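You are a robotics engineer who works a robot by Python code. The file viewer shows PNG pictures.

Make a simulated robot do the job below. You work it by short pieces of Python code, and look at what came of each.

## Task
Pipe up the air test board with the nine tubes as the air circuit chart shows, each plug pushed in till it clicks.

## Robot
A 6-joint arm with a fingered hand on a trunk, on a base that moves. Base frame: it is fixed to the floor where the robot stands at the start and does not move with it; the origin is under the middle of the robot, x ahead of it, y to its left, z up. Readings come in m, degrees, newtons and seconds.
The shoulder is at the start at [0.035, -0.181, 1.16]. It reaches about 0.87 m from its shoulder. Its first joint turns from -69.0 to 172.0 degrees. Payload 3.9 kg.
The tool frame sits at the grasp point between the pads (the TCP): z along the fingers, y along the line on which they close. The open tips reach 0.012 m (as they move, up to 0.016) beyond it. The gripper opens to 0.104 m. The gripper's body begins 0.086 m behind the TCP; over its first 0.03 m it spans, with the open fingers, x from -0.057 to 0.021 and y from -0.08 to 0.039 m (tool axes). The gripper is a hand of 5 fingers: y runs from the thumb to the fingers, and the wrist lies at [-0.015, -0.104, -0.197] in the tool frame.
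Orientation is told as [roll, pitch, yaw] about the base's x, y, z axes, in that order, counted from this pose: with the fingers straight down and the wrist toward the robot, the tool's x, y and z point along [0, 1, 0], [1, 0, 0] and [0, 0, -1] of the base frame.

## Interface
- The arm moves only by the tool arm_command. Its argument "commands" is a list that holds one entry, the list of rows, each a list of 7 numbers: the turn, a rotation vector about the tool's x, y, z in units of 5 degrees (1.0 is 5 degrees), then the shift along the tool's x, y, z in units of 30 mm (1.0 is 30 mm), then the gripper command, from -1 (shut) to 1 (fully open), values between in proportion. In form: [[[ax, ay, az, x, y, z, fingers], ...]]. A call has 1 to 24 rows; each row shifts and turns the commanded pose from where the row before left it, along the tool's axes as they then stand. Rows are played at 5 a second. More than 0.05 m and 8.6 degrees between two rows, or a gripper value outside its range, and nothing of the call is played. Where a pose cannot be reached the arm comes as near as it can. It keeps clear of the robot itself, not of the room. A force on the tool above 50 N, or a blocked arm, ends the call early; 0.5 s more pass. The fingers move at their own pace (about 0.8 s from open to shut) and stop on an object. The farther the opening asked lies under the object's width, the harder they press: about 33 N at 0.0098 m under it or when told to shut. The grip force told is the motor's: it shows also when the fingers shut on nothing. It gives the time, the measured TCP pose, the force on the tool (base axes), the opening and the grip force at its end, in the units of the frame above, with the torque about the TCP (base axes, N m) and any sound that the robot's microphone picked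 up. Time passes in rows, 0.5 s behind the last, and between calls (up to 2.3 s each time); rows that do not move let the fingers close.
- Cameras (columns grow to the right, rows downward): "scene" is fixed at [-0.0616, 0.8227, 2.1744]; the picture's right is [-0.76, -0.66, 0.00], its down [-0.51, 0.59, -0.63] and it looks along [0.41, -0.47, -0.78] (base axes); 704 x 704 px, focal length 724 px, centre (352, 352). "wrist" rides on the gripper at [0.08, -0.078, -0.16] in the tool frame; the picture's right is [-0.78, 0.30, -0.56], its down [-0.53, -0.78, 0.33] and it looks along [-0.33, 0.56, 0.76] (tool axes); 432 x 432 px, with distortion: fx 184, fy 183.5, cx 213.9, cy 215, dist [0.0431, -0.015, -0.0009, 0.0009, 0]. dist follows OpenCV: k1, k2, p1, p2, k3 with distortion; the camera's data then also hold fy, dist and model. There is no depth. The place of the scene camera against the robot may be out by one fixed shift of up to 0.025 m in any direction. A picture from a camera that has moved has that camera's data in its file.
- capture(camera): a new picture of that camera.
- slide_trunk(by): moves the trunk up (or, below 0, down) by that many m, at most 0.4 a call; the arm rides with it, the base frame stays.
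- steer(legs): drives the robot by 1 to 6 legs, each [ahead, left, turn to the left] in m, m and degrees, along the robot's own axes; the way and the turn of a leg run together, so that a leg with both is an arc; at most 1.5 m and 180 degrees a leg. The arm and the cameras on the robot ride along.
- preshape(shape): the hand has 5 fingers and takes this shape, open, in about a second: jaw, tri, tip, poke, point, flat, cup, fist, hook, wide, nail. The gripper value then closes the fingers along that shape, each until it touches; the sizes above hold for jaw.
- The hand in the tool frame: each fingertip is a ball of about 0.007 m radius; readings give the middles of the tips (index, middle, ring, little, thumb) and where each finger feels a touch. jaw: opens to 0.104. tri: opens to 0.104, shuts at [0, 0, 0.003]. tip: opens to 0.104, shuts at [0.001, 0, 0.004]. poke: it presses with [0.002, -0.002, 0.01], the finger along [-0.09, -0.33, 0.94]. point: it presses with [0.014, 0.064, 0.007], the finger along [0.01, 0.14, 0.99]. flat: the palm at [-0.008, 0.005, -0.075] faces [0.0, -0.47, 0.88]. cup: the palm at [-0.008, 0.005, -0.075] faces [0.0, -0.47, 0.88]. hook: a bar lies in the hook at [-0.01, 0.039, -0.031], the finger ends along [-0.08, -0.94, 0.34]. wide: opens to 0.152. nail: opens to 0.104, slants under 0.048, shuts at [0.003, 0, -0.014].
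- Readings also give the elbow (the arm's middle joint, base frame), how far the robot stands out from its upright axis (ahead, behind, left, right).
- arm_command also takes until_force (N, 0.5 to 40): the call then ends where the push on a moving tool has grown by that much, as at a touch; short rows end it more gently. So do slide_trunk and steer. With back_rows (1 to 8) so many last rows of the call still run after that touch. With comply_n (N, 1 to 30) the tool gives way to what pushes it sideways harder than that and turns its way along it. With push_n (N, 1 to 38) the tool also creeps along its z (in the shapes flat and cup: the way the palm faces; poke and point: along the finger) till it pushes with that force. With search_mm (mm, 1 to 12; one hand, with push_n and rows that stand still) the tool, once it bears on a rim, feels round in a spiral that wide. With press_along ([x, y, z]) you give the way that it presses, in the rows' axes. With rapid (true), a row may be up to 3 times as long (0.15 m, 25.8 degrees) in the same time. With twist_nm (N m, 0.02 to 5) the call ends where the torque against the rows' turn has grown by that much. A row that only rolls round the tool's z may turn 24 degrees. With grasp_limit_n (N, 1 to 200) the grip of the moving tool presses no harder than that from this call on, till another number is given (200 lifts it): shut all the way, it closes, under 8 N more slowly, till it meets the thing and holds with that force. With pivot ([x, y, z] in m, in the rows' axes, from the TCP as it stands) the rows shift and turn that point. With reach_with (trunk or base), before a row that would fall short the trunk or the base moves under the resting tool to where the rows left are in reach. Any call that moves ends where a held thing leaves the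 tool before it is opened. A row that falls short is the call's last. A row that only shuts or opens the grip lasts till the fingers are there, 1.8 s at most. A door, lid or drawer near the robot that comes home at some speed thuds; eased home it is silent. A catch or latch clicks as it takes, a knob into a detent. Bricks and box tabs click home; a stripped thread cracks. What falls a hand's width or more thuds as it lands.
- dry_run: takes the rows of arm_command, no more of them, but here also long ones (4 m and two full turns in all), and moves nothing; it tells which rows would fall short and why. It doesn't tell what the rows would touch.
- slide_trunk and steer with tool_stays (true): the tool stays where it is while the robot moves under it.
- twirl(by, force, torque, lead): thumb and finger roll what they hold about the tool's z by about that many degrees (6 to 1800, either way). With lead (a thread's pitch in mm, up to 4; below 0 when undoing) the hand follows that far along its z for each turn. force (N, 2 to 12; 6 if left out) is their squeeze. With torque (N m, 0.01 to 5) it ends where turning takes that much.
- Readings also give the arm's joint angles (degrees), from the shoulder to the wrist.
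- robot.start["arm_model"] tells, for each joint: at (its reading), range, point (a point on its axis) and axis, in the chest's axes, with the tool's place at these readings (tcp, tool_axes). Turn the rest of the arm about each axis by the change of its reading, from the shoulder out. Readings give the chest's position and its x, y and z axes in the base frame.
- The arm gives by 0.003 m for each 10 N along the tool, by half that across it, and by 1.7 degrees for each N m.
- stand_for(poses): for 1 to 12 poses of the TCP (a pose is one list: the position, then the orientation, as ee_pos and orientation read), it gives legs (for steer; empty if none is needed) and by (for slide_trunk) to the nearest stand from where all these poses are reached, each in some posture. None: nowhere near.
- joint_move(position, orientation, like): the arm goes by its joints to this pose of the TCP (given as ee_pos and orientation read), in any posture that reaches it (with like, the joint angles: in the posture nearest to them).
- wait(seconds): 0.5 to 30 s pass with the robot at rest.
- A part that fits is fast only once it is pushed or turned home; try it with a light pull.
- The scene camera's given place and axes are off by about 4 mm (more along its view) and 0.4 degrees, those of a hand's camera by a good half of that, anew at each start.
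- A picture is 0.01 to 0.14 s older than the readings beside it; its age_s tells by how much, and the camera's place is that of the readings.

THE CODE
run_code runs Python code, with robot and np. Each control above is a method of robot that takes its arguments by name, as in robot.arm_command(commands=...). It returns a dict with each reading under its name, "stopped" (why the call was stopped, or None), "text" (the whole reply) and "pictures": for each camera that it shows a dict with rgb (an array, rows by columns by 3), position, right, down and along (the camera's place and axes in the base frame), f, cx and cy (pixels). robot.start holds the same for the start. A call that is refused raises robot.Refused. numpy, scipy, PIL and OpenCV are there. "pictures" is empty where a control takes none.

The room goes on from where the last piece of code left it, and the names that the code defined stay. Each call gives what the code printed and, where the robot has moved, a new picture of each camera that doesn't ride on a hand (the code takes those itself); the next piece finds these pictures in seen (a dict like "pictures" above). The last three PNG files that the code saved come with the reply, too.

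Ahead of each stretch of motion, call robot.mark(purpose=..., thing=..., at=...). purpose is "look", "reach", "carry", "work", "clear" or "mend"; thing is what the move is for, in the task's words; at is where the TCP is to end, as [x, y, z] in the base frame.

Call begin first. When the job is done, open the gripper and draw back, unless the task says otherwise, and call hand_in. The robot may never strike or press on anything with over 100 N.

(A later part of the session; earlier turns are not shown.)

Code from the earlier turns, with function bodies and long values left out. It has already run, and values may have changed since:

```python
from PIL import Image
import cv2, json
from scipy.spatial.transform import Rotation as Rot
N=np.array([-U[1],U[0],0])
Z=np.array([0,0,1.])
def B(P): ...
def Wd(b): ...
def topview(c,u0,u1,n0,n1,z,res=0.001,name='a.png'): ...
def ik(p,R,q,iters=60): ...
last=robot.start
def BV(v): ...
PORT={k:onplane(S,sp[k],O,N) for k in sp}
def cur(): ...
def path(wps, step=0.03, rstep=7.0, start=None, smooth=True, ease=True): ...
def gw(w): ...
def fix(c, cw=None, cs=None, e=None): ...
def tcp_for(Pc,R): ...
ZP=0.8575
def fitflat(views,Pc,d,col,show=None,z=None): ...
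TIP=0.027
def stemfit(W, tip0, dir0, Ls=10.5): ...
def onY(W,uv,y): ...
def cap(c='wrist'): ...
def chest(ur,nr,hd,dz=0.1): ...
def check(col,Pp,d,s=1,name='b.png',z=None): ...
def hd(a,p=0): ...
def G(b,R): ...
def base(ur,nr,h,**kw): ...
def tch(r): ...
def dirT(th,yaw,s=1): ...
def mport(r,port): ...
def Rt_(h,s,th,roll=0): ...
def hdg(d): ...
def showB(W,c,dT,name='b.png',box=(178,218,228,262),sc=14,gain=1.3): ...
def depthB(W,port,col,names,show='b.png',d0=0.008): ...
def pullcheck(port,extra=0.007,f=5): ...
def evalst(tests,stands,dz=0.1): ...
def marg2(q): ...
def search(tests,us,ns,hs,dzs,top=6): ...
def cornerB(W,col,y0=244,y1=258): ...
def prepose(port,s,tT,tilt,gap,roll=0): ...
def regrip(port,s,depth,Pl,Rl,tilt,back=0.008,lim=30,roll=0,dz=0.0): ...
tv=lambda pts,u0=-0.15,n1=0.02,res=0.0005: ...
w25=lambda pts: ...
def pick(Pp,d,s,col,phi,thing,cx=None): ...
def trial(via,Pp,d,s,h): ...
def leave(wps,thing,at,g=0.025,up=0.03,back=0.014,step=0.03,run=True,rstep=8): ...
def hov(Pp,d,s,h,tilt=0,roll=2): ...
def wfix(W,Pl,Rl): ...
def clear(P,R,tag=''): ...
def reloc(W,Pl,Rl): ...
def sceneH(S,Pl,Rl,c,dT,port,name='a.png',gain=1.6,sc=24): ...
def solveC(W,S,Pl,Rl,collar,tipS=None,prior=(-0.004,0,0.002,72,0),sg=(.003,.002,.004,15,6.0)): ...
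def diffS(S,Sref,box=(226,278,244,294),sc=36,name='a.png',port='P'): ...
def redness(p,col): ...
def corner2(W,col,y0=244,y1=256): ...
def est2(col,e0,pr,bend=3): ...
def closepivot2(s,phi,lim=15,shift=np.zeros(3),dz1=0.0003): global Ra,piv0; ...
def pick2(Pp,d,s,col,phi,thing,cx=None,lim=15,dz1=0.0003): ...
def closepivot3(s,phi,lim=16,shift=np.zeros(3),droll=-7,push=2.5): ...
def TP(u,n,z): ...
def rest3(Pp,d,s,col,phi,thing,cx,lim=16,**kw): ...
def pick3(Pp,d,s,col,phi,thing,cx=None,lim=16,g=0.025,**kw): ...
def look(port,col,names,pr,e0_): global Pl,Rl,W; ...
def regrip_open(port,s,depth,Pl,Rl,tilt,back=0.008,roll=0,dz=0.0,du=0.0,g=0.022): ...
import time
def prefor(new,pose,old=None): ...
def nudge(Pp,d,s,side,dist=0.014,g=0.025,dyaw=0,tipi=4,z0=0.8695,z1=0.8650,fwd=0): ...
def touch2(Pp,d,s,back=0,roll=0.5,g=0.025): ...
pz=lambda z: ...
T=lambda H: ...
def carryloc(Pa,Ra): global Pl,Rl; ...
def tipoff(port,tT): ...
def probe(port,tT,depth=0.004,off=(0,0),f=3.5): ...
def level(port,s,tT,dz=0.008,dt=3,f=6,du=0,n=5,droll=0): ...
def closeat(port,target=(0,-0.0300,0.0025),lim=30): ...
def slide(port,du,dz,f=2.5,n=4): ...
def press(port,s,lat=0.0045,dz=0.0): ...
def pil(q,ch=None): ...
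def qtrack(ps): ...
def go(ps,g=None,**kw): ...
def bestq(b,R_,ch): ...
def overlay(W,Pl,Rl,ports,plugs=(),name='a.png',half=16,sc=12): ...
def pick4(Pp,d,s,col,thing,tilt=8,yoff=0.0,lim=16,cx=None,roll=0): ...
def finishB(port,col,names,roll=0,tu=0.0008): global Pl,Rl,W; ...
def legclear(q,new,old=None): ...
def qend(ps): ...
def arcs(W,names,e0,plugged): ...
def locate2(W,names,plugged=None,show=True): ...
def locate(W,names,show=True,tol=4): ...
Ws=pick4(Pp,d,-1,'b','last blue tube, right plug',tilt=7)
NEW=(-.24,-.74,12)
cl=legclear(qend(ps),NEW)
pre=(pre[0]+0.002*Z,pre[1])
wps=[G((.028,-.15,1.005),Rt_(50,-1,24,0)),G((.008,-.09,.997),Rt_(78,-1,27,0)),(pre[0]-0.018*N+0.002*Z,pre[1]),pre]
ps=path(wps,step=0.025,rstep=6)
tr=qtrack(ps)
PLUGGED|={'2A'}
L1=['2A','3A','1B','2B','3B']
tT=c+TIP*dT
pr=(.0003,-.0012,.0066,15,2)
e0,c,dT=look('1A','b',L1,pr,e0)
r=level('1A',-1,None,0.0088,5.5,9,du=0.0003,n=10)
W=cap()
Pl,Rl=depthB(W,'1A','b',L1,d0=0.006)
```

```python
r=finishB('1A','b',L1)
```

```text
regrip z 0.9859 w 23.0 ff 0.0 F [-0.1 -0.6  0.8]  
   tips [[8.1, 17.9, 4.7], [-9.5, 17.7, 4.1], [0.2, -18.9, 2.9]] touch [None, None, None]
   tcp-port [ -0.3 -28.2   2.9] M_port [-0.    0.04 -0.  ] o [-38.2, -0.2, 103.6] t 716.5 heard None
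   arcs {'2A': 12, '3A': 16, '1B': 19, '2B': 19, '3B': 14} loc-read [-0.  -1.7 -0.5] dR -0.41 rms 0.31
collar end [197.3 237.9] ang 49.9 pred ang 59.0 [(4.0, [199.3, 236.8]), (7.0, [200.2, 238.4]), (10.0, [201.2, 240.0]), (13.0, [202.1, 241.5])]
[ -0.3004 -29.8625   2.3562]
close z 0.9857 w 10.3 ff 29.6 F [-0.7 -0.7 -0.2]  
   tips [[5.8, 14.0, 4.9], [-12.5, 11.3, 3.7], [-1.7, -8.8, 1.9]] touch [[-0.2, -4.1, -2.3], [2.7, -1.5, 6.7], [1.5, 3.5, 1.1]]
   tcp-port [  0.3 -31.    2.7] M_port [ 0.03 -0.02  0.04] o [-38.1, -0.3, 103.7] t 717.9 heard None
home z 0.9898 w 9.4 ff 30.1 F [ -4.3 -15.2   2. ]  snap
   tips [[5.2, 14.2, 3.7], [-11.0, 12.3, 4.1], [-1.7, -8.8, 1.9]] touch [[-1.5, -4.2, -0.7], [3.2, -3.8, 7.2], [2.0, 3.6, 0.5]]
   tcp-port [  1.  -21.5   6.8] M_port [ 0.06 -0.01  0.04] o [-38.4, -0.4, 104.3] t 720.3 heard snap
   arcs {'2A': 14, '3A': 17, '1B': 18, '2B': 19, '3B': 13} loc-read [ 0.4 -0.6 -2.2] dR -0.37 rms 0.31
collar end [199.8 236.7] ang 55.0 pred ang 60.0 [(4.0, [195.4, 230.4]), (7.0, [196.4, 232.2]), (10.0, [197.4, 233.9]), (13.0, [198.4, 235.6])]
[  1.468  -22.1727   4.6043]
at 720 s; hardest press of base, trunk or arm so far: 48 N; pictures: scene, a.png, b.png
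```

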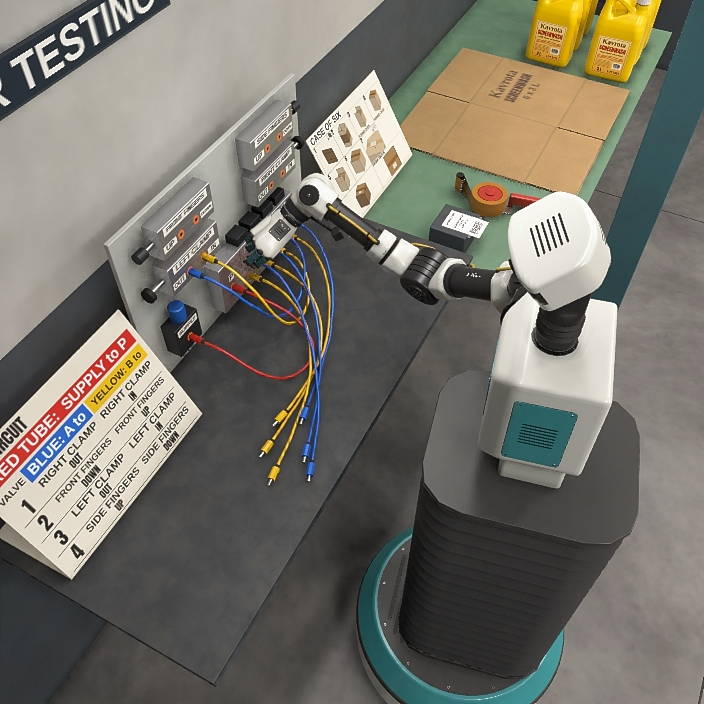

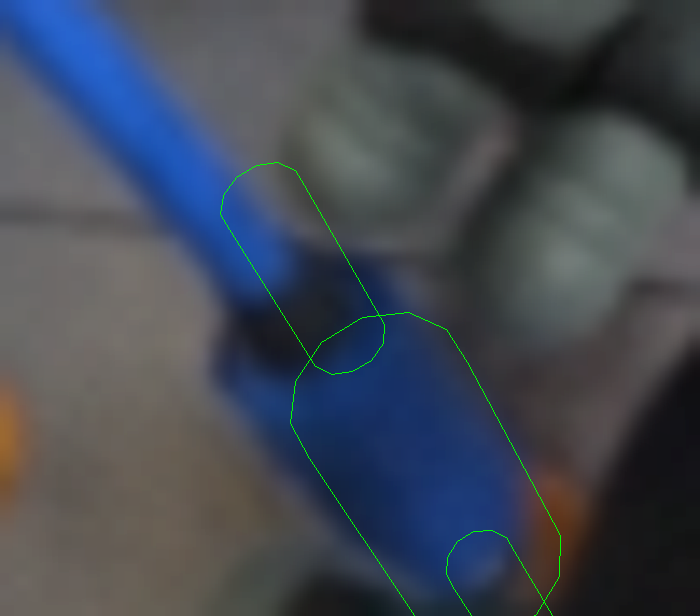

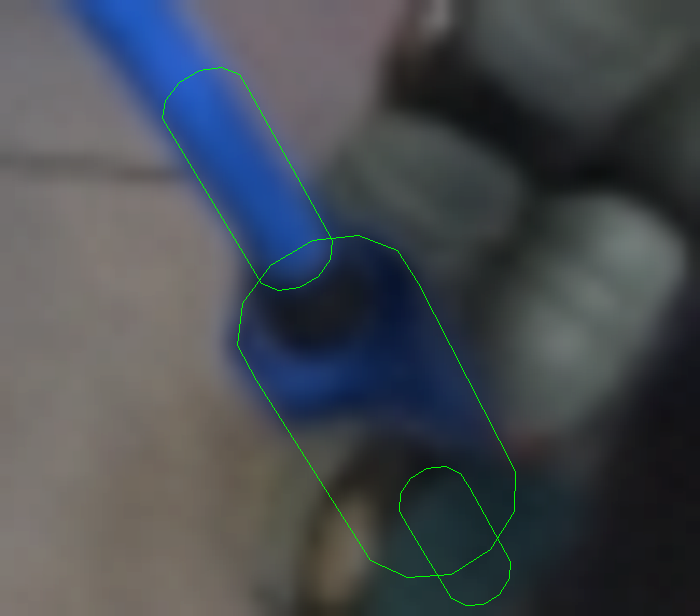

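```python
r=pullcheck('1A',extra=0.006);PLUGGED|={'1A'}
S=cap('scene');topview(fix(S),-0.5,0.3,-0.45,0.05,ZP,0.0008,'a.png');topview(fix(S),-0.46,-0.1,-0.42,-0.18,ZP,0.00035,'b.png')
```

```text
pull z 0.9885 w 8.9 ff 30.5 F [0.2 8.1 2.3]  
   tips [[4.9, 14.4, 3.9], [-13.9, 9.9, 3.2], [-1.7, -8.8, 1.9]] touch [[-1.0, -4.9, -0.9], [4.0, -0.8, 7.4], [1.0, 5.0, 0.7]]
   tcp-port [  0.1 -22.4   5.5] M_port [-0.    0.01  0.06] o [-38.9, 0.0, 103.7] t 721.4 heard None
at 721 s; hardest press of base, trunk or arm so far: 48 N; pictures: scene, a.png, b.png
```

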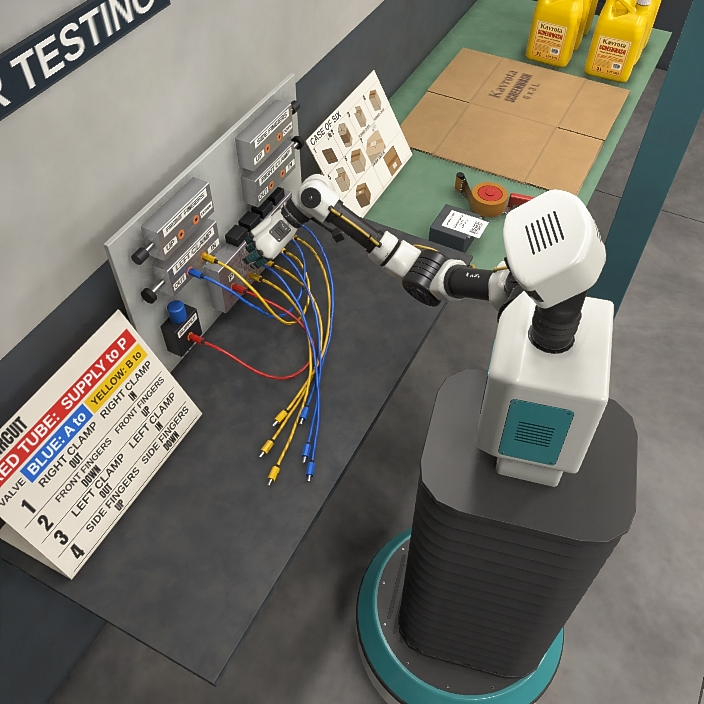

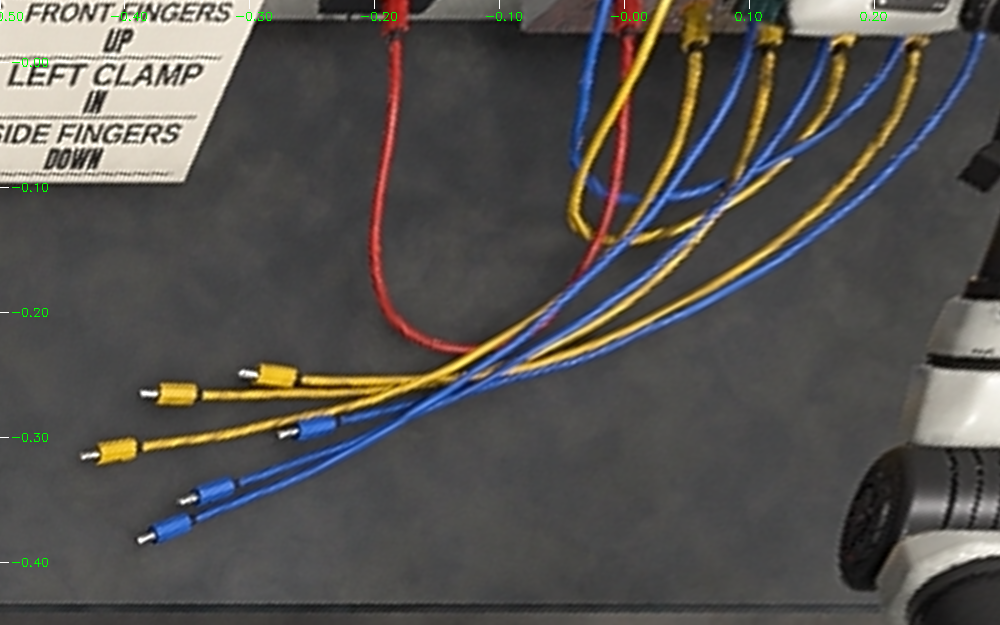

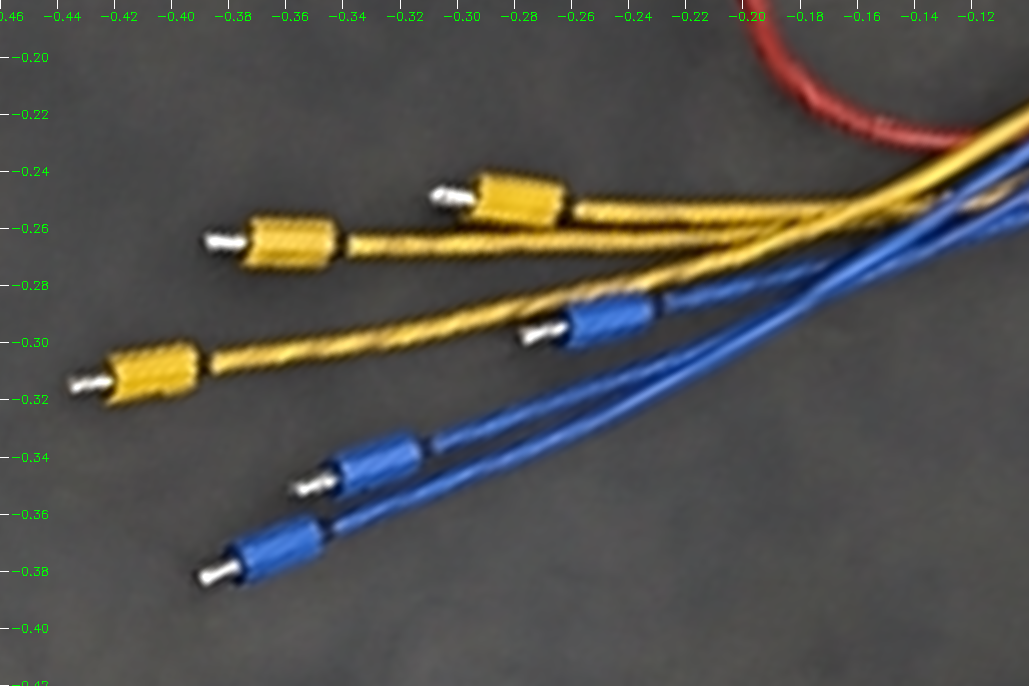

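```python
LE={'b4':(-.363,-.372,203),'b3':(-.327,-.343,200),'y4':(-.407,-.311,188),'b2':(-.247,-.291,192),'y3':(-.278,-.250,177),'y2':(-.358,-.265,179)}
for k in ('b4','y4','b2'):
    u,n,h=LE[k];t={'p':((u,n,ZP),Rt_(h,1,10)),'h':((u,n,.98),Rt_(h,1,12))}
    print(k);o=search(t,[-.3,-.38,-.46,-.54,-.62],[-.8,-.86,-.92,-.98],[10,20,30,40,50],[0.1],top=6)
for k in ('RC_OUT','RC_IN','SF_UP','SF_DOWN','FF_DOWN','FF_UP'):
    u,n,z=B(PORT[k]);t={'a':((u,-.06,z),Rt_(90,1,22)),'b':((u,-.015,z),Rt_(90,1,27)),'c':((u-.08,-.15,z),Rt_(105,1,22))}
    print(k);o=search(t,[u-x for x in (.2,.27,.34,.41,.48)],[-.72,-.78,-.84],[0,10,20,30,40],[0.1,0.18],top=6)
```

```text
b4
['p', 'h']
(np.float64(33.1), -0.54, -0.98, 20, 0.1, [44, 33])
(np.float64(31.8), -0.62, -0.92, 10, 0.1, [42, 31])
(np.float64(26.6), -0.46, -0.98, 30, 0.1, [38, 26])
(np.float64(26.2), -0.62, -0.98, 10, 0.1, [39, 26])
(np.float64(25.0), -0.3, -0.98, 40, 0.1, [35, 25])
(np.float64(24.2), -0.38, -0.98, 30, 0.1, [33, 24])
y4
['p', 'h']
(np.float64(33.8), -0.54, -0.98, 30, 0.1, [45, 33])
(np.float64(33.5), -0.62, -0.98, 20, 0.1, [42, 33])
(np.float64(32.4), -0.62, -0.92, 20, 0.1, [44, 32])
(np.float64(28.2), -0.62, -0.98, 10, 0.1, [28, 29])
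(np.float64(27.9), -0.54, -0.98, 20, 0.1, [31, 27])
(np.float64(27.6), -0.46, -0.98, 30, 0.1, [34, 27])
b2
['p', 'h']
(np.float64(36.1), -0.38, -0.98, 30, 0.1, [46, 36])
(np.float64(36.1), -0.46, -0.92, 20, 0.1, [46, 36])
(np.float64(35.5), -0.54, -0.98, 20, 0.1, [35, 35])
(np.float64(34.8), -0.54, -0.86, 10, 0.1, [45, 34])
(np.float64(33.8), -0.62, -0.92, 10, 0.1, [35, 33])
(np.float64(33.5), -0.46, -0.98, 20, 0.1, [42, 33])
RC_OUT
['a', 'b', 'c']
(np.float64(14.7), np.float64(-0.28442585510251284), -0.72, 0, 0.18, [20, 14, 14])
(np.float64(11.6), np.float64(-0.35442585510251284), -0.72, 10, 0.18, [25, 22, 11])
(np.float64(9.1), np.float64(-0.28442585510251284), -0.78, 20, 0.18, [23, 15, 9])
(np.float64(8.5), np.float64(-0.07442585510251287), -0.78, 20, 0.18, [14, 18, 8])
(np.float64(7.2), np.float64(-0.21442585510251289), -0.72, 10, 0.18, [15, 24, 7])
(np.float64(7.2), np.float64(-0.28442585510251284), -0.72, 10, 0.18, [19, 29, 7])
RC_IN
['a', 'b', 'c']
(np.float64(14.7), np.float64(-0.23505264826169137), -0.72, 0, 0.18, [20, 14, 14])
(np.float64(11.6), np.float64(-0.3050526482616914), -0.72, 10, 0.18, [25, 22, 11])
(np.float64(9.1), np.float64(-0.23505264826169137), -0.78, 20, 0.18, [23, 15, 9])
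(np.float64(8.5), np.float64(-0.0250526482616914), -0.78, 20, 0.18, [14, 18, 8])
(np.float64(7.3), np.float64(-0.16505264826169141), -0.72, 10, 0.18, [15, 24, 7])
(np.float64(7.2), np.float64(-0.23505264826169137), -0.72, 10, 0.18, [19, 29, 7])
SF_UP
['a', 'b', 'c']
(np.float64(5.2), np.float64(-0.354426804664583), -0.72, 0, 0.18, [22, 5, 5])
(np.float64(4.9), np.float64(-0.14442680466458305), -0.78, 10, 0.18, [15, 5, 4])
(np.float64(3.9), np.float64(-0.21442680466458305), -0.78, 10, 0.18, [18, 3, 3])
(np.float64(3.7), np.float64(-0.28442680466458303), -0.72, 0, 0.18, [18, 16, 3])
(np.float64(3.6), np.float64(-0.21442680466458305), -0.72, 0, 0.18, [12, 12, 3])
(np.float64(2.6), np.float64(-0.354426804664583), -0.78, 20, 0.18, [21, 2, 5])
SF_DOWN
['a', 'b', 'c']
(np.float64(5.2), np.float64(-0.3050438336878776), -0.72, 0, 0.18, [22, 5, 5])
(np.float64(4.9), np.float64(-0.09504383368787761), -0.78, 10, 0.18, [15, 5, 4])
(np.float64(3.9), np.float64(-0.16504383368787762), -0.78, 10, 0.18, [18, 3, 3])
(np.float64(3.7), np.float64(-0.23504383368787757), -0.72, 0, 0.18, [18, 16, 3])
(np.float64(3.6), np.float64(-0.16504383368787762), -0.72, 0, 0.18, [12, 12, 3])
(np.float64(2.6), np.float64(-0.3050438336878776), -0.78, 20, 0.18, [21, 2, 5])
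FF_DOWN
['a', 'b', 'c']
(np.float64(5.2), np.float64(-0.6253909471657969), -0.72, 0, 0.18, [22, 5, 5])
(np.float64(4.9), np.float64(-0.41539094716579694), -0.78, 10, 0.18, [15, 5, 4])
(np.float64(3.9), np.float64(-0.4853909471657969), -0.78, 10, 0.18, [18, 3, 3])
(np.float64(3.7), np.float64(-0.5553909471657968), -0.72, 0, 0.18, [18, 16, 3])
(np.float64(3.6), np.float64(-0.4853909471657969), -0.72, 0, 0.18, [12, 12, 3])
(np.float64(2.6), np.float64(-0.6253909471657969), -0.78, 20, 0.18, [21, 2, 5])
FF_UP
['a', 'b', 'c']
(np.float64(5.2), np.float64(-0.6754590207541125), -0.72, 0, 0.18, [22, 5, 5])
(np.float64(4.9), np.float64(-0.46545902075411255), -0.78, 10, 0.18, [15, 5, 4])
(np.float64(3.9), np.float64(-0.5354590207541126), -0.78, 10, 0.18, [18, 3, 3])
(np.float64(3.7), np.float64(-0.6054590207541125), -0.72, 0, 0.18, [18, 16, 3])
(np.float64(3.6), np.float64(-0.5354590207541126), -0.72, 0, 0.18, [12, 12, 3])
(np.float64(2.6), np.float64(-0.6754590207541125), -0.78, 20, 0.18, [21, 2, 5])
at 721 s; hardest press of base, trunk or arm so far: 48 N; pictures: none, as the robot has not moved
```

```python
for k in ('b4','b3','y4','b2','y3','y2'):
    u,n,h=LE[k];t={'p':((u,n,ZP),Rt_(h,1,10)),'h':((u,n,1.0),Rt_(h,1,12)),'h2':((u+.03,n+.06,1.08),Rt_(h-55,1,22))}
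    print(k);o=search(t,[-.3,-.38,-.46,-.54,-.62],[-.74,-.8,-.86,-.92,-.98],[0,10,20,30,40],[0.18],top=7)
for k in ('RC_OUT','SF_UP'):
    u,n,z=B(PORT[k]);t={'a':((u,-.06,z),Rt_(90,1,22)),'b':((u,-.015,z),Rt_(90,1,27)),'a2':((u,-.027,z),Rt_(90,1,20))}
    print(k);o=search(t,[round(u-x,3) for x in (.2,.27,.34,.41,.48)],[-.72,-.76,-.8],[-10,0,10,20,30],[0.18],top=10)
```

```text
b4
['p', 'h', 'h2']
(np.float64(32.2), -0.62, -0.98, 10, 0.18, [35, 32, 32])
(np.float64(28.1), -0.62, -0.92, 10, 0.18, [39, 36, 28])
(np.float64(28.0), -0.54, -0.98, 20, 0.18, [39, 39, 27])
(np.float64(27.9), -0.62, -0.98, 20, 0.18, [43, 27, 34])
(np.float64(24.9), -0.54, -0.92, 20, 0.18, [42, 25, 24])
(np.float64(24.5), -0.46, -0.98, 20, 0.18, [28, 30, 24])
(np.float64(24.2), -0.46, -0.98, 30, 0.18, [42, 31, 24])
b3
['p', 'h', 'h2']
(np.float64(31.9), -0.54, -0.98, 20, 0.18, [42, 40, 31])
(np.float64(31.7), -0.62, -0.92, 10, 0.18, [41, 37, 31])
(np.float64(29.4), -0.62, -0.98, 20, 0.18, [35, 29, 35])
(np.float64(29.1), -0.54, -0.92, 20, 0.18, [43, 29, 29])
(np.float64(28.3), -0.62, -0.86, 10, 0.18, [46, 28, 28])
(np.float64(28.2), -0.46, -0.98, 30, 0.18, [40, 30, 28])
(np.float64(28.0), -0.46, -0.98, 20, 0.18, [32, 34, 27])
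y4
['p', 'h', 'h2']
(np.float64(31.7), -0.62, -0.98, 20, 0.18, [37, 40, 31])
(np.float64(26.7), -0.54, -0.98, 20, 0.18, [28, 34, 26])
(np.float64(25.3), -0.54, -0.98, 30, 0.18, [40, 38, 25])
(np.float64(24.4), -0.62, -0.92, 20, 0.18, [41, 37, 24])
(np.float64(24.2), -0.62, -0.92, 10, 0.18, [27, 32, 24])
(np.float64(24.1), -0.46, -0.98, 30, 0.18, [31, 36, 24])
(np.float64(23.0), -0.62, -0.98, 10, 0.18, [24, 30, 22])
b2
['p', 'h', 'h2']
(np.float64(32.2), -0.54, -0.92, 10, 0.18, [32, 37, 34])
(np.float64(30.5), -0.62, -0.86, 0, 0.18, [30, 33, 34])
(np.float64(30.0), -0.62, -0.86, 10, 0.18, [41, 30, 36])
(np.float64(29.8), -0.62, -0.8, 0, 0.18, [41, 37, 29])
(np.float64(29.5), -0.38, -0.98, 30, 0.18, [39, 40, 29])
(np.float64(28.3), -0.54, -0.86, 10, 0.18, [41, 40, 28])
(np.float64(28.2), -0.3, -0.98, 30, 0.18, [32, 38, 28])
y3
['p', 'h', 'h2']
(np.float64(31.1), -0.62, -0.86, 10, 0.18, [39, 42, 31])
(np.float64(30.8), -0.54, -0.92, 20, 0.18, [36, 41, 30])
(np.float64(28.4), -0.46, -0.98, 30, 0.18, [28, 40, 32])
(np.float64(28.0), -0.38, -0.98, 30, 0.18, [28, 41, 31])
(np.float64(27.9), -0.46, -0.92, 20, 0.18, [32, 38, 27])
(np.float64(27.7), -0.62, -0.92, 20, 0.18, [27, 31, 36])
(np.float64(27.0), -0.54, -0.86, 10, 0.18, [31, 36, 26])
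y2
['p', 'h', 'h2']
(np.float64(30.6), -0.54, -0.98, 30, 0.18, [34, 38, 30])
(np.float64(29.2), -0.62, -0.92, 20, 0.18, [38, 39, 29])
(np.float64(28.9), -0.46, -0.98, 30, 0.18, [33, 40, 28])
(np.float64(26.7), -0.62, -0.92, 10, 0.18, [30, 35, 26])
(np.float64(26.1), -0.54, -0.92, 20, 0.18, [33, 37, 26])
(np.float64(26.1), -0.62, -0.98, 30, 0.18, [29, 26, 35])
(np.float64(25.4), -0.62, -0.86, 10, 0.18, [32, 35, 25])
RC_OUT
['a', 'b', 'a2']
(np.float64(19.9), np.float64(-0.354), -0.72, 20, 0.18, [19, 29, 24])
(np.float64(19.6), np.float64(-0.284), -0.76, 20, 0.18, [19, 25, 21])
(np.float64(19.2), np.float64(-0.284), -0.72, 10, 0.18, [19, 29, 24])
(np.float64(17.9), np.float64(-0.354), -0.72, 10, 0.18, [25, 22, 17])
(np.float64(15.9), np.float64(-0.284), -0.76, 30, 0.18, [15, 24, 19])
(np.float64(15.8), np.float64(-0.214), -0.8, 30, 0.18, [15, 25, 21])
(np.float64(15.5), np.float64(-0.214), -0.72, 10, 0.18, [15, 24, 20])
(np.float64(14.8), np.float64(-0.214), -0.76, 20, 0.18, [14, 25, 20])
(np.float64(14.6), np.float64(-0.354), -0.76, 30, 0.18, [14, 25, 26])
(np.float64(14.0), np.float64(-0.284), -0.8, 30, 0.18, [21, 19, 14])
SF_UP
['a', 'b', 'a2']
(np.float64(16.8), np.float64(-0.354), -0.72, 10, 0.18, [16, 23, 17])
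(np.float64(13.7), np.float64(-0.354), -0.76, 30, 0.18, [13, 24, 20])
(np.float64(13.2), np.float64(-0.284), -0.8, 30, 0.18, [13, 19, 13])
(np.float64(12.8), np.float64(-0.214), -0.72, 0, 0.18, [12, 12, 12])
(np.float64(11.8), np.float64(-0.144), -0.76, 10, 0.18, [11, 17, 12])
(np.float64(11.7), np.float64(-0.284), -0.76, 20, 0.18, [11, 23, 19])
(np.float64(10.9), np.float64(-0.214), -0.76, 10, 0.18, [14, 16, 10])
(np.float64(10.9), np.float64(-0.284), -0.72, 10, 0.18, [10, 21, 17])
(np.float64(10.5), np.float64(-0.284), -0.72, 0, 0.18, [18, 16, 10])
(np.float64(10.5), np.float64(-0.354), -0.72, 20, 0.18, [10, 20, 16])
at 721 s; hardest press of base, trunk or arm so far: 48 N; pictures: none, as the robot has not moved
```

```python
from scipy.optimize import minimize
NS=18;LS=0.53/NS;WG=1/0.14**3;GJ=0.75
def Rb(h,pitch=0,roll=0):  # board coords; z along the tube
    return (Rot.from_euler('z',h,degrees=True)*Rot.from_euler('y',90-pitch,degrees=True)*Rot.from_euler('z',roll,degrees=True)).as_matrix()
def rodfk(x,p0,R0_):
    Rs=Rot.from_rotvec(x.reshape(-1,3)).as_matrix();R=R0_;P=[p0];RR_=[]
    for i in range(NS+1):
        R=R@Rs[i];RR_.append(R)
        if i<NS: P.append(P[-1]+R[:,2]*LS)
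    return np.array(P),np.array(RR_)
KW=np.ones((NS+1,1))*np.array([1,1,GJ])/LS;KW[[0,-1]]*=2
def rodE(x,p0,R0_,pe,Re):
    P,Rs=rodfk(x,p0,R0_);v=x.reshape(-1,3);E=0.5*(KW*v*v).sum();g=KW*v
    F=np.zeros((NS+1,3));F[:,2]=WG*LS;E+=WG*LS*P[:,2].sum()
    if True:
        pen=np.minimum(P[:,2]-.853,0)*(P[:,1]>-.435);E+=0.5*2e4*(pen**2).sum();F[:,2]+=2e4*pen
    if pe is None: Me=np.zeros(3)
    else:
        e=P[-1]-pe;E+=0.5*5e4*e@e;F[-1]+=5e4*e
        w=Rot.from_matrix(Rs[-1]@Re.T).as_rotvec();E+=0.5*300*w@w;Me=300*w
    cF=np.cumsum(F[::-1],0)[::-1];cM=np.cumsum(np.cross(P,F)[::-1],0)[::-1];M=cM-np.cross(P,cF)+Me
    Ml=np.einsum('ijk,ij->ik',Rs,M);g=g+Ml+0.5*np.cross(v,Ml)+np.cross(v,np.cross(v,Ml))/6
    return E,g.ravel()
def rodrun(port,wps,steps=5,show=True,ax=None):
    p0=B(PORT[port])+[0,-.036,0];R0_=Rb(270);x=np.zeros(3*(NS+1));x[2::3]=0
    W_=np.array(wps,float);out=[];shapes=[]
    seq=[np.r_[p0[0],-.55,p0[2],270,0,0]];seq=[seq[0]+(W_[0]-seq[0])*a for a in (.3,.6,1)]
    for i in range(len(W_)-1): seq+=[W_[i]+(W_[i+1]-W_[i])*a for a in np.arange(1,steps+1)/steps]
    for j,w in enumerate(seq):
        Re=Rb(*w[3:6]);pe=w[:3]-Re[:,2]*0.022
        x=minimize(rodE,x,args=(p0,R0_,pe,Re),jac=True,method='L-BFGS-B',options=dict(maxiter=300,maxcor=30)).x
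        if j>=2 and (j-2)%steps==0:
            m=(KW*x.reshape(-1,3))[-1];out.append(np.round(m,1).tolist());shapes.append(rodfk(x,p0,R0_)[0])
    if show: print(port,'end moment (pitch-axis y second; twist third):',out)
    return shapes,x
def rodplot(sets,name='a.png'):
    im=np.full((420*len(sets),1200,3),255,np.uint8)
    for s_,shapes in enumerate(sets):
        for k,P in enumerate(shapes):
            col=tuple(int(v) for v in cv2.applyColorMap(np.uint8([[k*255//max(len(shapes)-1,1)]]),cv2.COLORMAP_JET)[0,0][::-1])
            cv2.polylines(im,[np.int32(np.c_[(P[:,0]+.45)*750,-P[:,1]*750+20+420*s_])],False,col,2)
            cv2.polylines(im,[np.int32(np.c_[(P[:,0]+.45)*750+620,(1.3-P[:,2])*750+20+420*s_])],False,col,2)
    Image.fromarray(im).save(name)
t0=time.time()
A1=[(-.363,-.372,.8575,203,0,0),(-.33,-.38,.95,185,5,0),(-.25,-.40,1.08,145,10,0),(-.04,-.21,1.08,143,10,0),(.06,-.14,1.12,110,10,0),(.125,-.03,1.11,90,10,0)]
A2=[(-.363,-.372,.8575,203,0,0),(-.33,-.36,.97,180,5,0),(-.25,-.33,1.1,125,10,0),(-.04,-.2,1.14,110,10,0),(.06,-.12,1.13,90,10,0),(.125,-.03,1.11,90,10,0)]
s1=rodrun('1A',A1)[0];s2=rodrun('1A',A2)[0];rodplot([s1,s2]);print(time.time()-t0)
```

```text
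1A end moment (pitch-axis y second; twist third): [[0.6, 1.7, 0.5], [3.1, 6.4, 0.1], [12.6, 9.8, -1.0], [-3.6, 8.7, -3.2], [-1.0, 6.8, -4.9], [1.4, 2.0, -6.2]]
1A end moment (pitch-axis y second; twist third): [[0.6, 1.7, 0.5], [2.6, 7.3, 0.0], [10.0, 11.3, -1.5], [-0.4, 9.3, -3.5], [-0.3, 5.5, -4.8], [1.4, 2.1, -6.2]]
1.7078640460968018
at 721 s; hardest press of base, trunk or arm so far: 48 N; pictures: a.png
```

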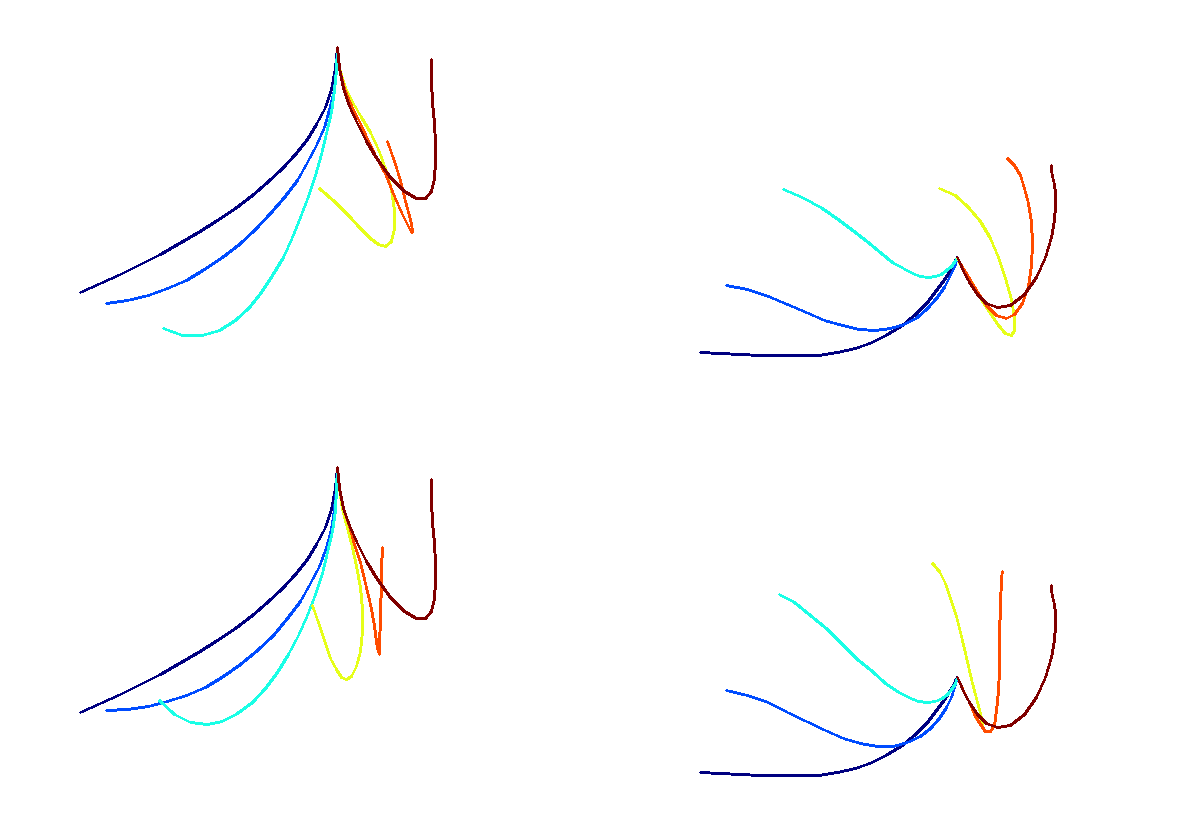

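```python
def ride(b,h,old,new):
    a=np.radians(new[2]-old[2]);R2=np.array([[np.cos(a),-np.sin(a)],[np.sin(a),np.cos(a)]]);v=R2@(np.array(b[:2])-old[:2])+new[:2];return (round(v[0],3),round(v[1],3),b[2]),h+new[2]-old[2]
SP=np.array([-.42,-.94,32]);SI=np.array([-.30,-.725,13])
for b,h in (((-.31,-.36,1.09),170),((-.30,-.36,1.11),160),((-.32,-.35,1.07),175)):
    b2,h2=ride(b,h,SP,SI);mid=tuple((np.array(b)+b2)/2)
    A=[(-.363,-.372,.8575,203,0,0),(-.345,-.365,.95,193,5,0),(*b,h,10,0),(*mid,(h+h2)/2,10,0),(*b2,h2,10,0),(.09,-.14,1.12,108,10,0),(.125,-.03,1.11,90,10,0)]
    print(b,h,'->',b2,h2);rodrun('1A',A)
    evalst({'p':((-.363,-.372,ZP),Rt_(203,1,12)),'pre':(b,Rt_(h,1,22))},[tuple(SP)],0.18)
    evalst({'post':(b2,Rt_(h2,1,22)),'m':((.09,-.14,1.12),Rt_(108,1,22)),'a':((.125,-.04,1.11),Rt_(90,1,22)),'b':((.125,-.015,1.11),Rt_(90,1,27))},[tuple(SI)],0.18)
```

```text
(-0.31, -0.36, 1.09) 170 -> (np.float64(-0.007), np.float64(-0.212), 1.09) 151.0
1A end moment (pitch-axis y second; twist third): [[0.6, 1.7, 0.5], [1.0, 6.8, 0.3], [4.3, 8.7, -0.6], [-2.5, 10.2, -1.7], [-3.5, 8.8, -3.6], [-0.4, 7.2, -5.2], [1.4, 2.1, -6.2]]
(np.float64(-0.42), np.float64(-0.94), np.float64(32.0)) {'p': (45, [28, 99, -56]), 'pre': (-99, None)}
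(np.float64(-0.3), np.float64(-0.725), np.float64(13.0)) {'post': (-99, None), 'm': (13, [42, 106, -101]), 'a': (24, [27, 63, -90]), 'b': (31, [26, 59, -83])}
(-0.3, -0.36, 1.11) 160 -> (np.float64(0.002), np.float64(-0.216), 1.11) 141.0
1A end moment (pitch-axis y second; twist third): [[0.6, 1.7, 0.5], [1.0, 6.8, 0.3], [6.7, 9.2, -0.9], [-0.6, 10.3, -2.0], [-2.1, 9.2, -3.8], [-0.4, 7.1, -5.2], [1.4, 2.1, -6.2]]
(np.float64(-0.42), np.float64(-0.94), np.float64(32.0)) {'p': (45, [28, 99, -56]), 'pre': (-99, None)}
(np.float64(-0.3), np.float64(-0.725), np.float64(13.0)) {'post': (-99, None), 'm': (13, [42, 106, -101]), 'a': (24, [27, 63, -90]), 'b': (31, [26, 59, -83])}
(-0.32, -0.35, 1.07) 175 -> (np.float64(-0.013), np.float64(-0.2), 1.07) 156.0
1A end moment (pitch-axis y second; twist third): [[0.6, 1.7, 0.5], [1.0, 6.8, 0.3], [2.6, 8.5, -0.4], [-4.0, 10.3, -1.4], [-4.8, 8.4, -3.6], [-0.4, 7.1, -5.2], [1.4, 2.1, -6.2]]
(np.float64(-0.42), np.float64(-0.94), np.float64(32.0)) {'p': (45, [28, 99, -56]), 'pre': (-99, None)}
(np.float64(-0.3), np.float64(-0.725), np.float64(13.0)) {'post': (-99, None), 'm': (13, [42, 106, -101]), 'a': (24, [27, 63, -90]), 'b': (31, [26, 59, -83])}
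at 721 s; hardest press of base, trunk or arm so far: 48 N; pictures: none, as the robot has not moved
```

```python
def ikm(b,R_,ch,q):
    c,Rc=ch;q,e=ik(Rc.T@(tcp_for(Wd(b),R_)-c),Rc.T@R_,q,25)
    if e>1e-3 or q[5]>0 or q[1]>90: return -99,q
    return min(marg2(q),(pil(q,ch)[0]-0.11)*400),q
def plancarry(L,anchor,port,n=1500,seed=0,SPfix=None,SIfix=None,dz=0.18,top=5,nmax=-0.2):
    rng=np.random.default_rng(seed);u,nn,h=L;pu,_,pz=B(PORT[port]);an=B(PORT[anchor])+[0,-.036,0];good=[]
    SPs=[];SIs=[]
    for i in range(260):
        sp=np.array([u+rng.uniform(-.36,0),nn+rng.uniform(-.64,-.42),rng.uniform(0,35)]) if SPfix is None else np.array(SPfix)
        if sp[1]>-.73: continue
        m,q=bestq((u,nn,ZP),Rt_(h,1,12),chest(*sp,dz))
        if m>18: SPs.append((sp,q))
        if SPfix is not None: break
    for i in range(400):
        si=np.array([pu+rng.uniform(-.55,-.25),rng.uniform(-.8,-.72),rng.uniform(0,32)]) if SIfix is None else np.array(SIfix);ch=chest(*si,dz)
        m1,q=bestq((pu,-.03,pz),Rt_(90,1,21),ch)
        if m1<12: continue
        m2=ikm((pu,-.015,pz),Rt_(90,1,27),ch,q)[0]
        if m2>12: SIs.append((si,q,min(m1,m2)))
        if SIfix is not None: break
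    print(len(SPs),len(SIs))
    for i in range(n):
        sp,q0_=SPs[rng.integers(len(SPs))];si,q1,mi=SIs[rng.integers(len(SIs))]
        b=(u+rng.uniform(-.02,.16),nn+rng.uniform(-.03,.12),rng.uniform(1.0,min(pz,1.16)));hh=h-rng.uniform(5,60);tl=rng.uniform(18,30)
        b2,h2=ride(b,hh,sp,si)
        if np.linalg.norm(np.array(b)-an)>.5 or b2[1]>nmax or b2[1]<-.36 or b2[0]>pu+.03: continue
        m,q=ikm(b,Rt_(hh,1,tl),chest(*sp,dz),q0_)
        if m<10: continue
        ms=[m,mi];ch=chest(*si,dz);q=q.copy();via=np.array([pu-.01,-.11,pz])
        for a in (.33,.66,1):
            m,q=ikm(tuple(np.array(b2)+(via-b2)*a),Rt_(h2+(98-h2)*a,1,tl+(23-tl)*a),ch,q);ms.append(m)
            if m<8: break
        if min(ms)<8: continue
        pts=np.array([[u,nn,ZP],b,b2,via]);Lp=np.linalg.norm(np.diff(pts,axis=0),axis=1).sum()
        nat=lambda p:np.interp(np.hypot(p[0]-pu,p[1]+.03)/np.hypot(u-pu,nn+.03),[0,.2,.4,.65,.9,1],[90,105,128,h-50,h-20,h])
        cost=Lp*10+np.linalg.norm(sp[:2]-si[:2])*3+abs(sp[2]-si[2])/30+((hh-nat(b))/22)**2+((h2-nat(b2))/22)**2-min(min(ms),18)/5
        good.append((cost,sp,si,b,hh,tl,b2,h2,min(ms)))
    good.sort(key=lambda g:g[0])
    for g in good[:top]: print('%.2f'%g[0],'SP',np.round(g[1],3),'SI',np.round(g[2],3),'pre',np.round(g[3],3),round(g[4]),round(g[5]),'post',np.round(g[6],3),round(g[7]),'m',round(g[8],1))
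    return good
t0=time.time();g=plancarry(LE['b4'],'1A','RC_OUT',n=9000);print(time.time()-t0,len(g))
```

```text
172 202
5.74 SP [-0.406 -0.833 23.376] SI [-0.243 -0.764 14.148] pre [-0.263 -0.259  1.05 ] 156 19 post [-0.009 -0.22   1.05 ] 147 m 14.5
5.80 SP [-0.406 -0.833 23.376] SI [-0.292 -0.767 18.862] pre [-0.315 -0.294  1.032] 156 28 post [-0.159 -0.237  1.032] 151 m 12.9
5.90 SP [-0.372 -0.901 26.371] SI [-0.26  -0.77  19.387] pre [-0.267 -0.336  1.019] 167 19 post [-0.087 -0.223  1.019] 160 m 13.6
5.99 SP [-0.487 -0.861 20.519] SI [-0.292 -0.767 18.862] pre [-0.308 -0.307  1.017] 151 28 post [-0.097 -0.219  1.017] 149 m 16.1
6.26 SP [-0.505 -0.852 19.027] SI [-0.317 -0.755 16.112] pre [-0.351 -0.298  1.028] 173 29 post [-0.136 -0.21   1.028] 170 m 17.8
24.829689025878906 302
at 721 s; hardest press of base, trunk or arm so far: 48 N; pictures: none, as the robot has not moved
```

```python
SP=(-.42,-.845,22.5);SI=(-.25,-.76,14)
u,n_,h=LE['b4'];evalst({'p':((u,n_,ZP),Rt_(h,1,12)),'h':((u,n_,.98),Rt_(h,1,12)),'h2':((u,n_,.99),Rt_(h,1,20))},[SP,(-.44,-.87,22),(-.46,-.88,21)],0.1)
Pp=Wd([u,n_,ZP]);d=hd(h)
ph=prefor(SP,hov(Pp,d,1,0.12,16));print(B(ph[0]),hdg(ph[1][:,0]))
wps=[G((-.015,-.11,1.035),Rt_(72,-1,22,0)),G((-.06,-.23,1.02),Rt_(40,-1,0)),ph]
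leave(wps,'blue free plug from 1A',Pp,run=False)
```

```text
(-0.42, -0.845, 22.5) {'p': (21, [15, 122, -78]), 'h': (8, [24, 136, -97]), 'h2': (8, [39, 136, -84])}
(-0.44, -0.87, 22) {'p': (25, [21, 118, -75]), 'h': (12, [32, 131, -91]), 'h2': (13, [45, 131, -78])}
(-0.46, -0.88, 21) {'p': (27, [25, 116, -73]), 'h': (14, [37, 129, -87]), 'h2': (15, [49, 128, -75])}
[-0.0967 -0.2779  0.9813] -168.04108875405595
16 rows; margins [35, 35, 34, 32, 28, 24, 21, 20, 19, 18, 17, 16, 14, 11, 9, 8] q2 min 29 err 0.1
not run every row is in reach
fingertips at the last pose, as now bent (base frame): [[0.666, 0.065, 0.981], [0.67, 0.047, 0.977], [0.673, 0.015, 1.04], [0.678, 0.004, 1.042], [0.648, 0.05, 0.982]]
at 721 s; hardest press of base, trunk or arm so far: 48 N; pictures: scene
```

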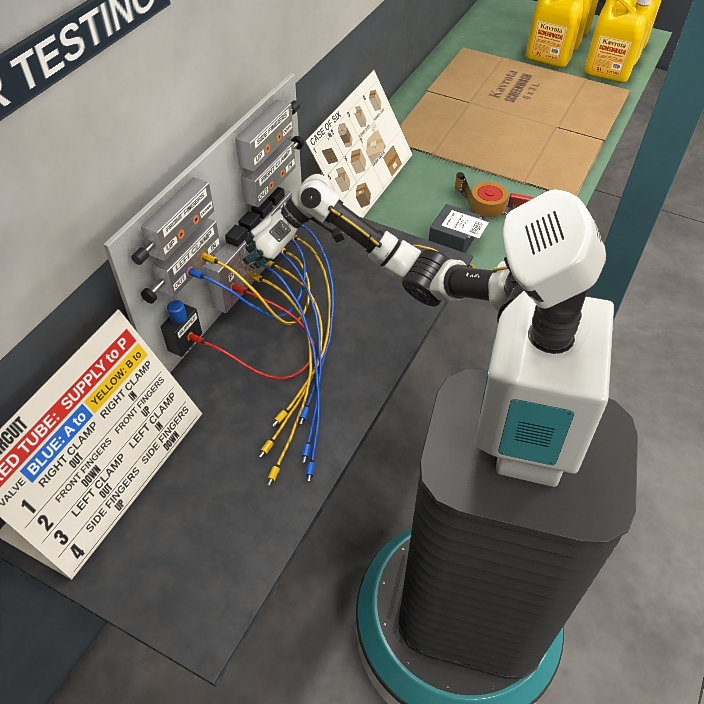

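```python
SP=(-.435,-.86,22)
ph=prefor(SP,hov(Pp,d,1,0.115,14));wps[-1]=ph
r=leave(wps,'blue free plug of the tube from 1A',Pp)
if r and not r['stopped']:
    base(*SP);print(B(cur()[0]))
    W=cap();topview(fix(W),-0.46,-0.22,-0.44,-0.27,ZP,0.00025,'b.png');Pp,d=fitflat([W],Pp,d,'b',show='a.png');print(B(Pp),hdg(d))
```

```text
16 rows; margins [35, 35, 34, 32, 28, 24, 21, 20, 20, 19, 18, 17, 15, 13, 12, 11] q2 min 31 err 0.2
t 725.0 B [-0.0833 -0.267   0.9805] o [14.4, 2.3, 27.0] F(u,n,z) [-0.2  0.4  0.4] w 0.0244 ff 0.1 q [  9  30 132  38 -95  29] | stop: None {"joints allow a turn about the tool's z of": [30.0, -100.0], 'hardest press of base, trunk or arm so far': '48 N', 'stops so far': 1}
t 727.0 B [-0.3572 -0.3715  0.9794] o [14.4, 2.4, 37.0] F(u,n,z) [-0.1 -0.5 -0.6] w 0.0244 ff 0.0 q [  9  31 132  38 -95  30] | stop: None {'hardest press of base, trunk or arm so far': '48 N', 'stops so far': 1}
stand [-0.4315 -0.8626 22.2323]
[-0.3572 -0.3715  0.9794]
[-0.3628 -0.3706  0.8575] -159.69704042925207
at 727 s; hardest press of base, trunk or arm so far: 48 N; pictures: scene, b.png, a.png
```

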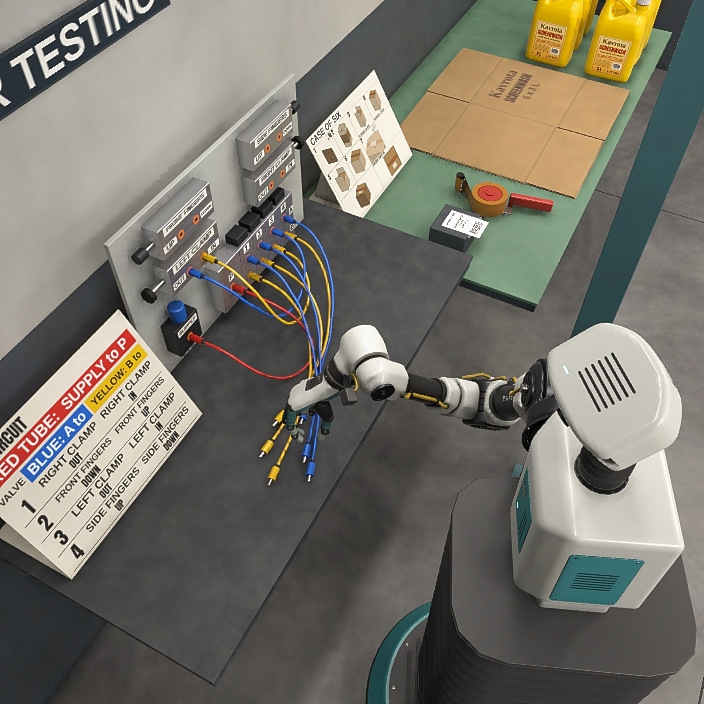

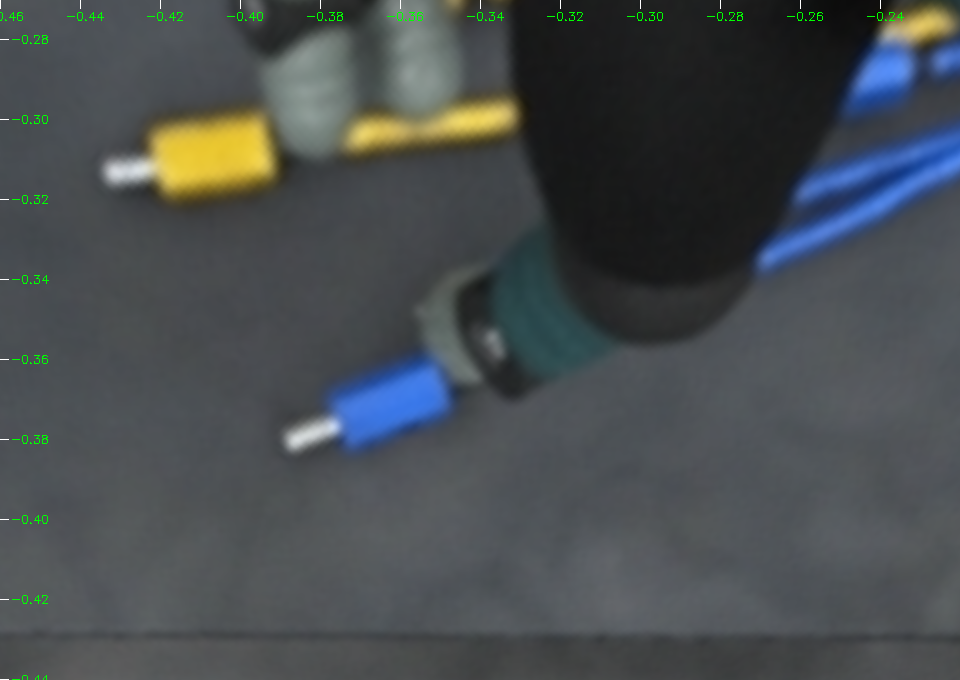

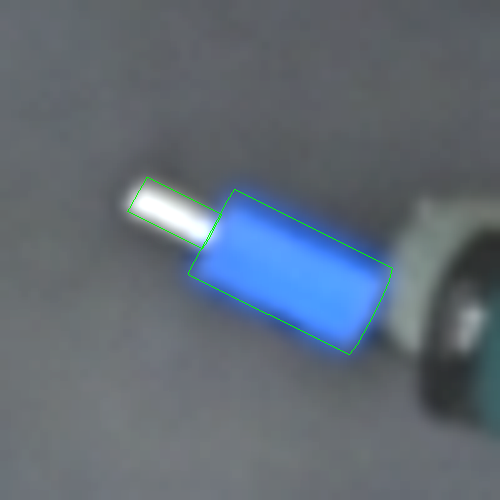

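```python
d=hd(201.5)
r=go(path([hov(Pp+0.003*d,d,1,0.055,12,1),hov(Pp+0.003*d,d,1,0.016,11,0)],step=0.03),gw(0.025))
W,P_,d_=check('b',Pp,d,1,'a.png');print(B(P_),hdg(d_));topview(fix(W),-0.42,-0.28,-0.41,-0.31,ZP,0.00018,'b.png')
P,R=cur();print([np.round(B(P+R@np.array(t)),4) for t in np.array(last['fingertips'])[[0,1,4]]])
```

```text
t 728.5 B [-0.3668 -0.3731  0.8767] o [10.8, -0.2, 35.4] F(u,n,z) [-0.5 -0.8  0.4] w 0.0244 ff 0.0 q [  0  16 123  20 -82  14] | stop: None {"joints allow a turn about the tool's z of": [30.0, -100.0], 'hardest press of base, trunk or arm so far': '48 N', 'stops so far': 1}
   plug vs pinch: fwd -0.0068 y 0.0003 up -0.0146 yaw 0.6
[-0.3622 -0.3715  0.8575] -159.02660358255062
[array([-0.3829, -0.3593,  0.8747]), array([-0.3664, -0.3515,  0.8717]), array([-0.3608, -0.3919,  0.8737])]
at 728 s; hardest press of base, trunk or arm so far: 48 N; pictures: scene, a.png, b.png
```

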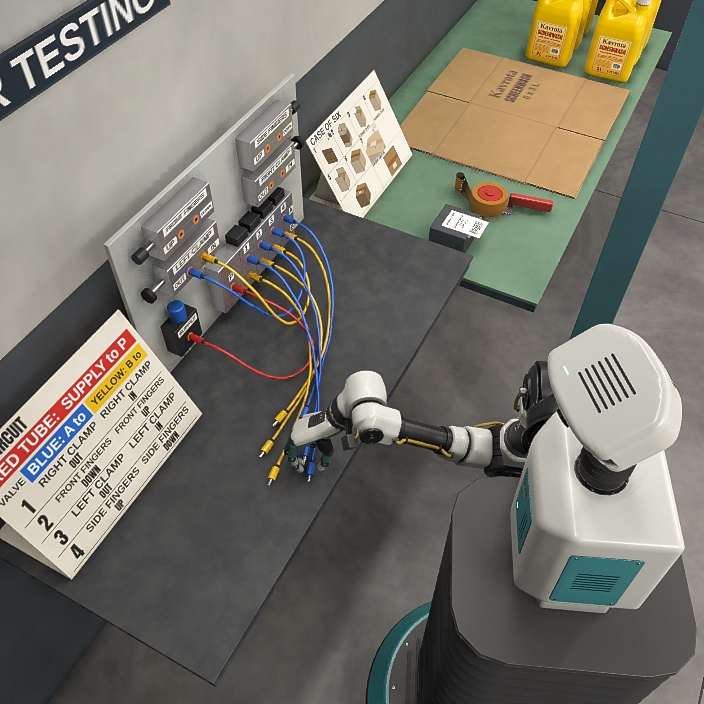

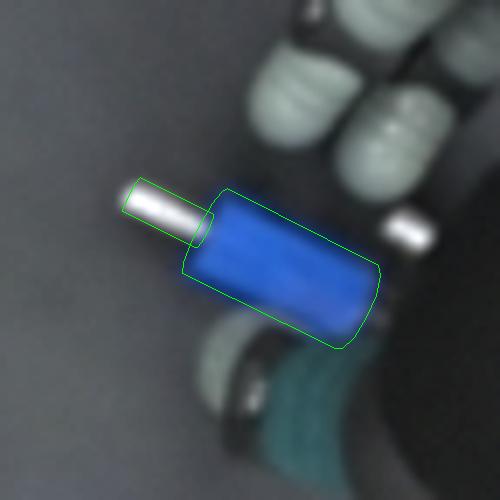

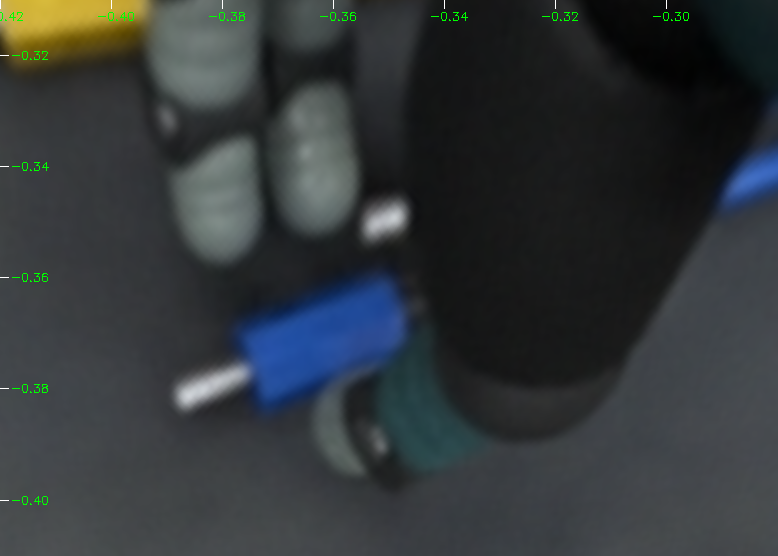

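```python
Pp=P_;d=hd(201.3)
Ws=pick4(Pp+0.001*d,d,1,'b','blue free plug of the tube from 1A',tilt=11)
def tipA(W,y=0.0,tp0=(181.5,235)):
    tp,an=stemfit(W,tp0,(0.85,0.5));print('   stem',np.round(tp,2),round(an,1),np.round(onY(W,tp,y)*1000,1));return tp,an
for Wx in Ws: tipA(Wx)
```

```text
touch z 0.8645 w 24.6 ff 0.0 F [0.6 1.2 0.4] stopped in row 4: the force on the tool changed by 
   tips [[9.3, 18.8, 3.9], [-9.1, 19.9, 3.4], [0.8, -19.7, 3.1]] touch [None, [-4.1, -2.1, 7.9], None]
Traceback (most recent call last):
  File "code373", line 2, in <module>
    Ws=pick4(Pp+0.001*d,d,1,'b','blue free plug of the tube from 1A',tilt=11)
  File "code343", line 9, in pick4
    assert r['stopped'] and 'force' in r['stopped'] and r['ee_pos'][2]<0.8645
           ^^^^^^^^^^^^^^^^^^^^^^^^^^^^^^^^^^^^^^^^^^^^^^^^^^^^^^^^^^^^^^^^^^
AssertionError
at 730 s; hardest press of base, trunk or arm so far: 48 N; pictures: scene
```

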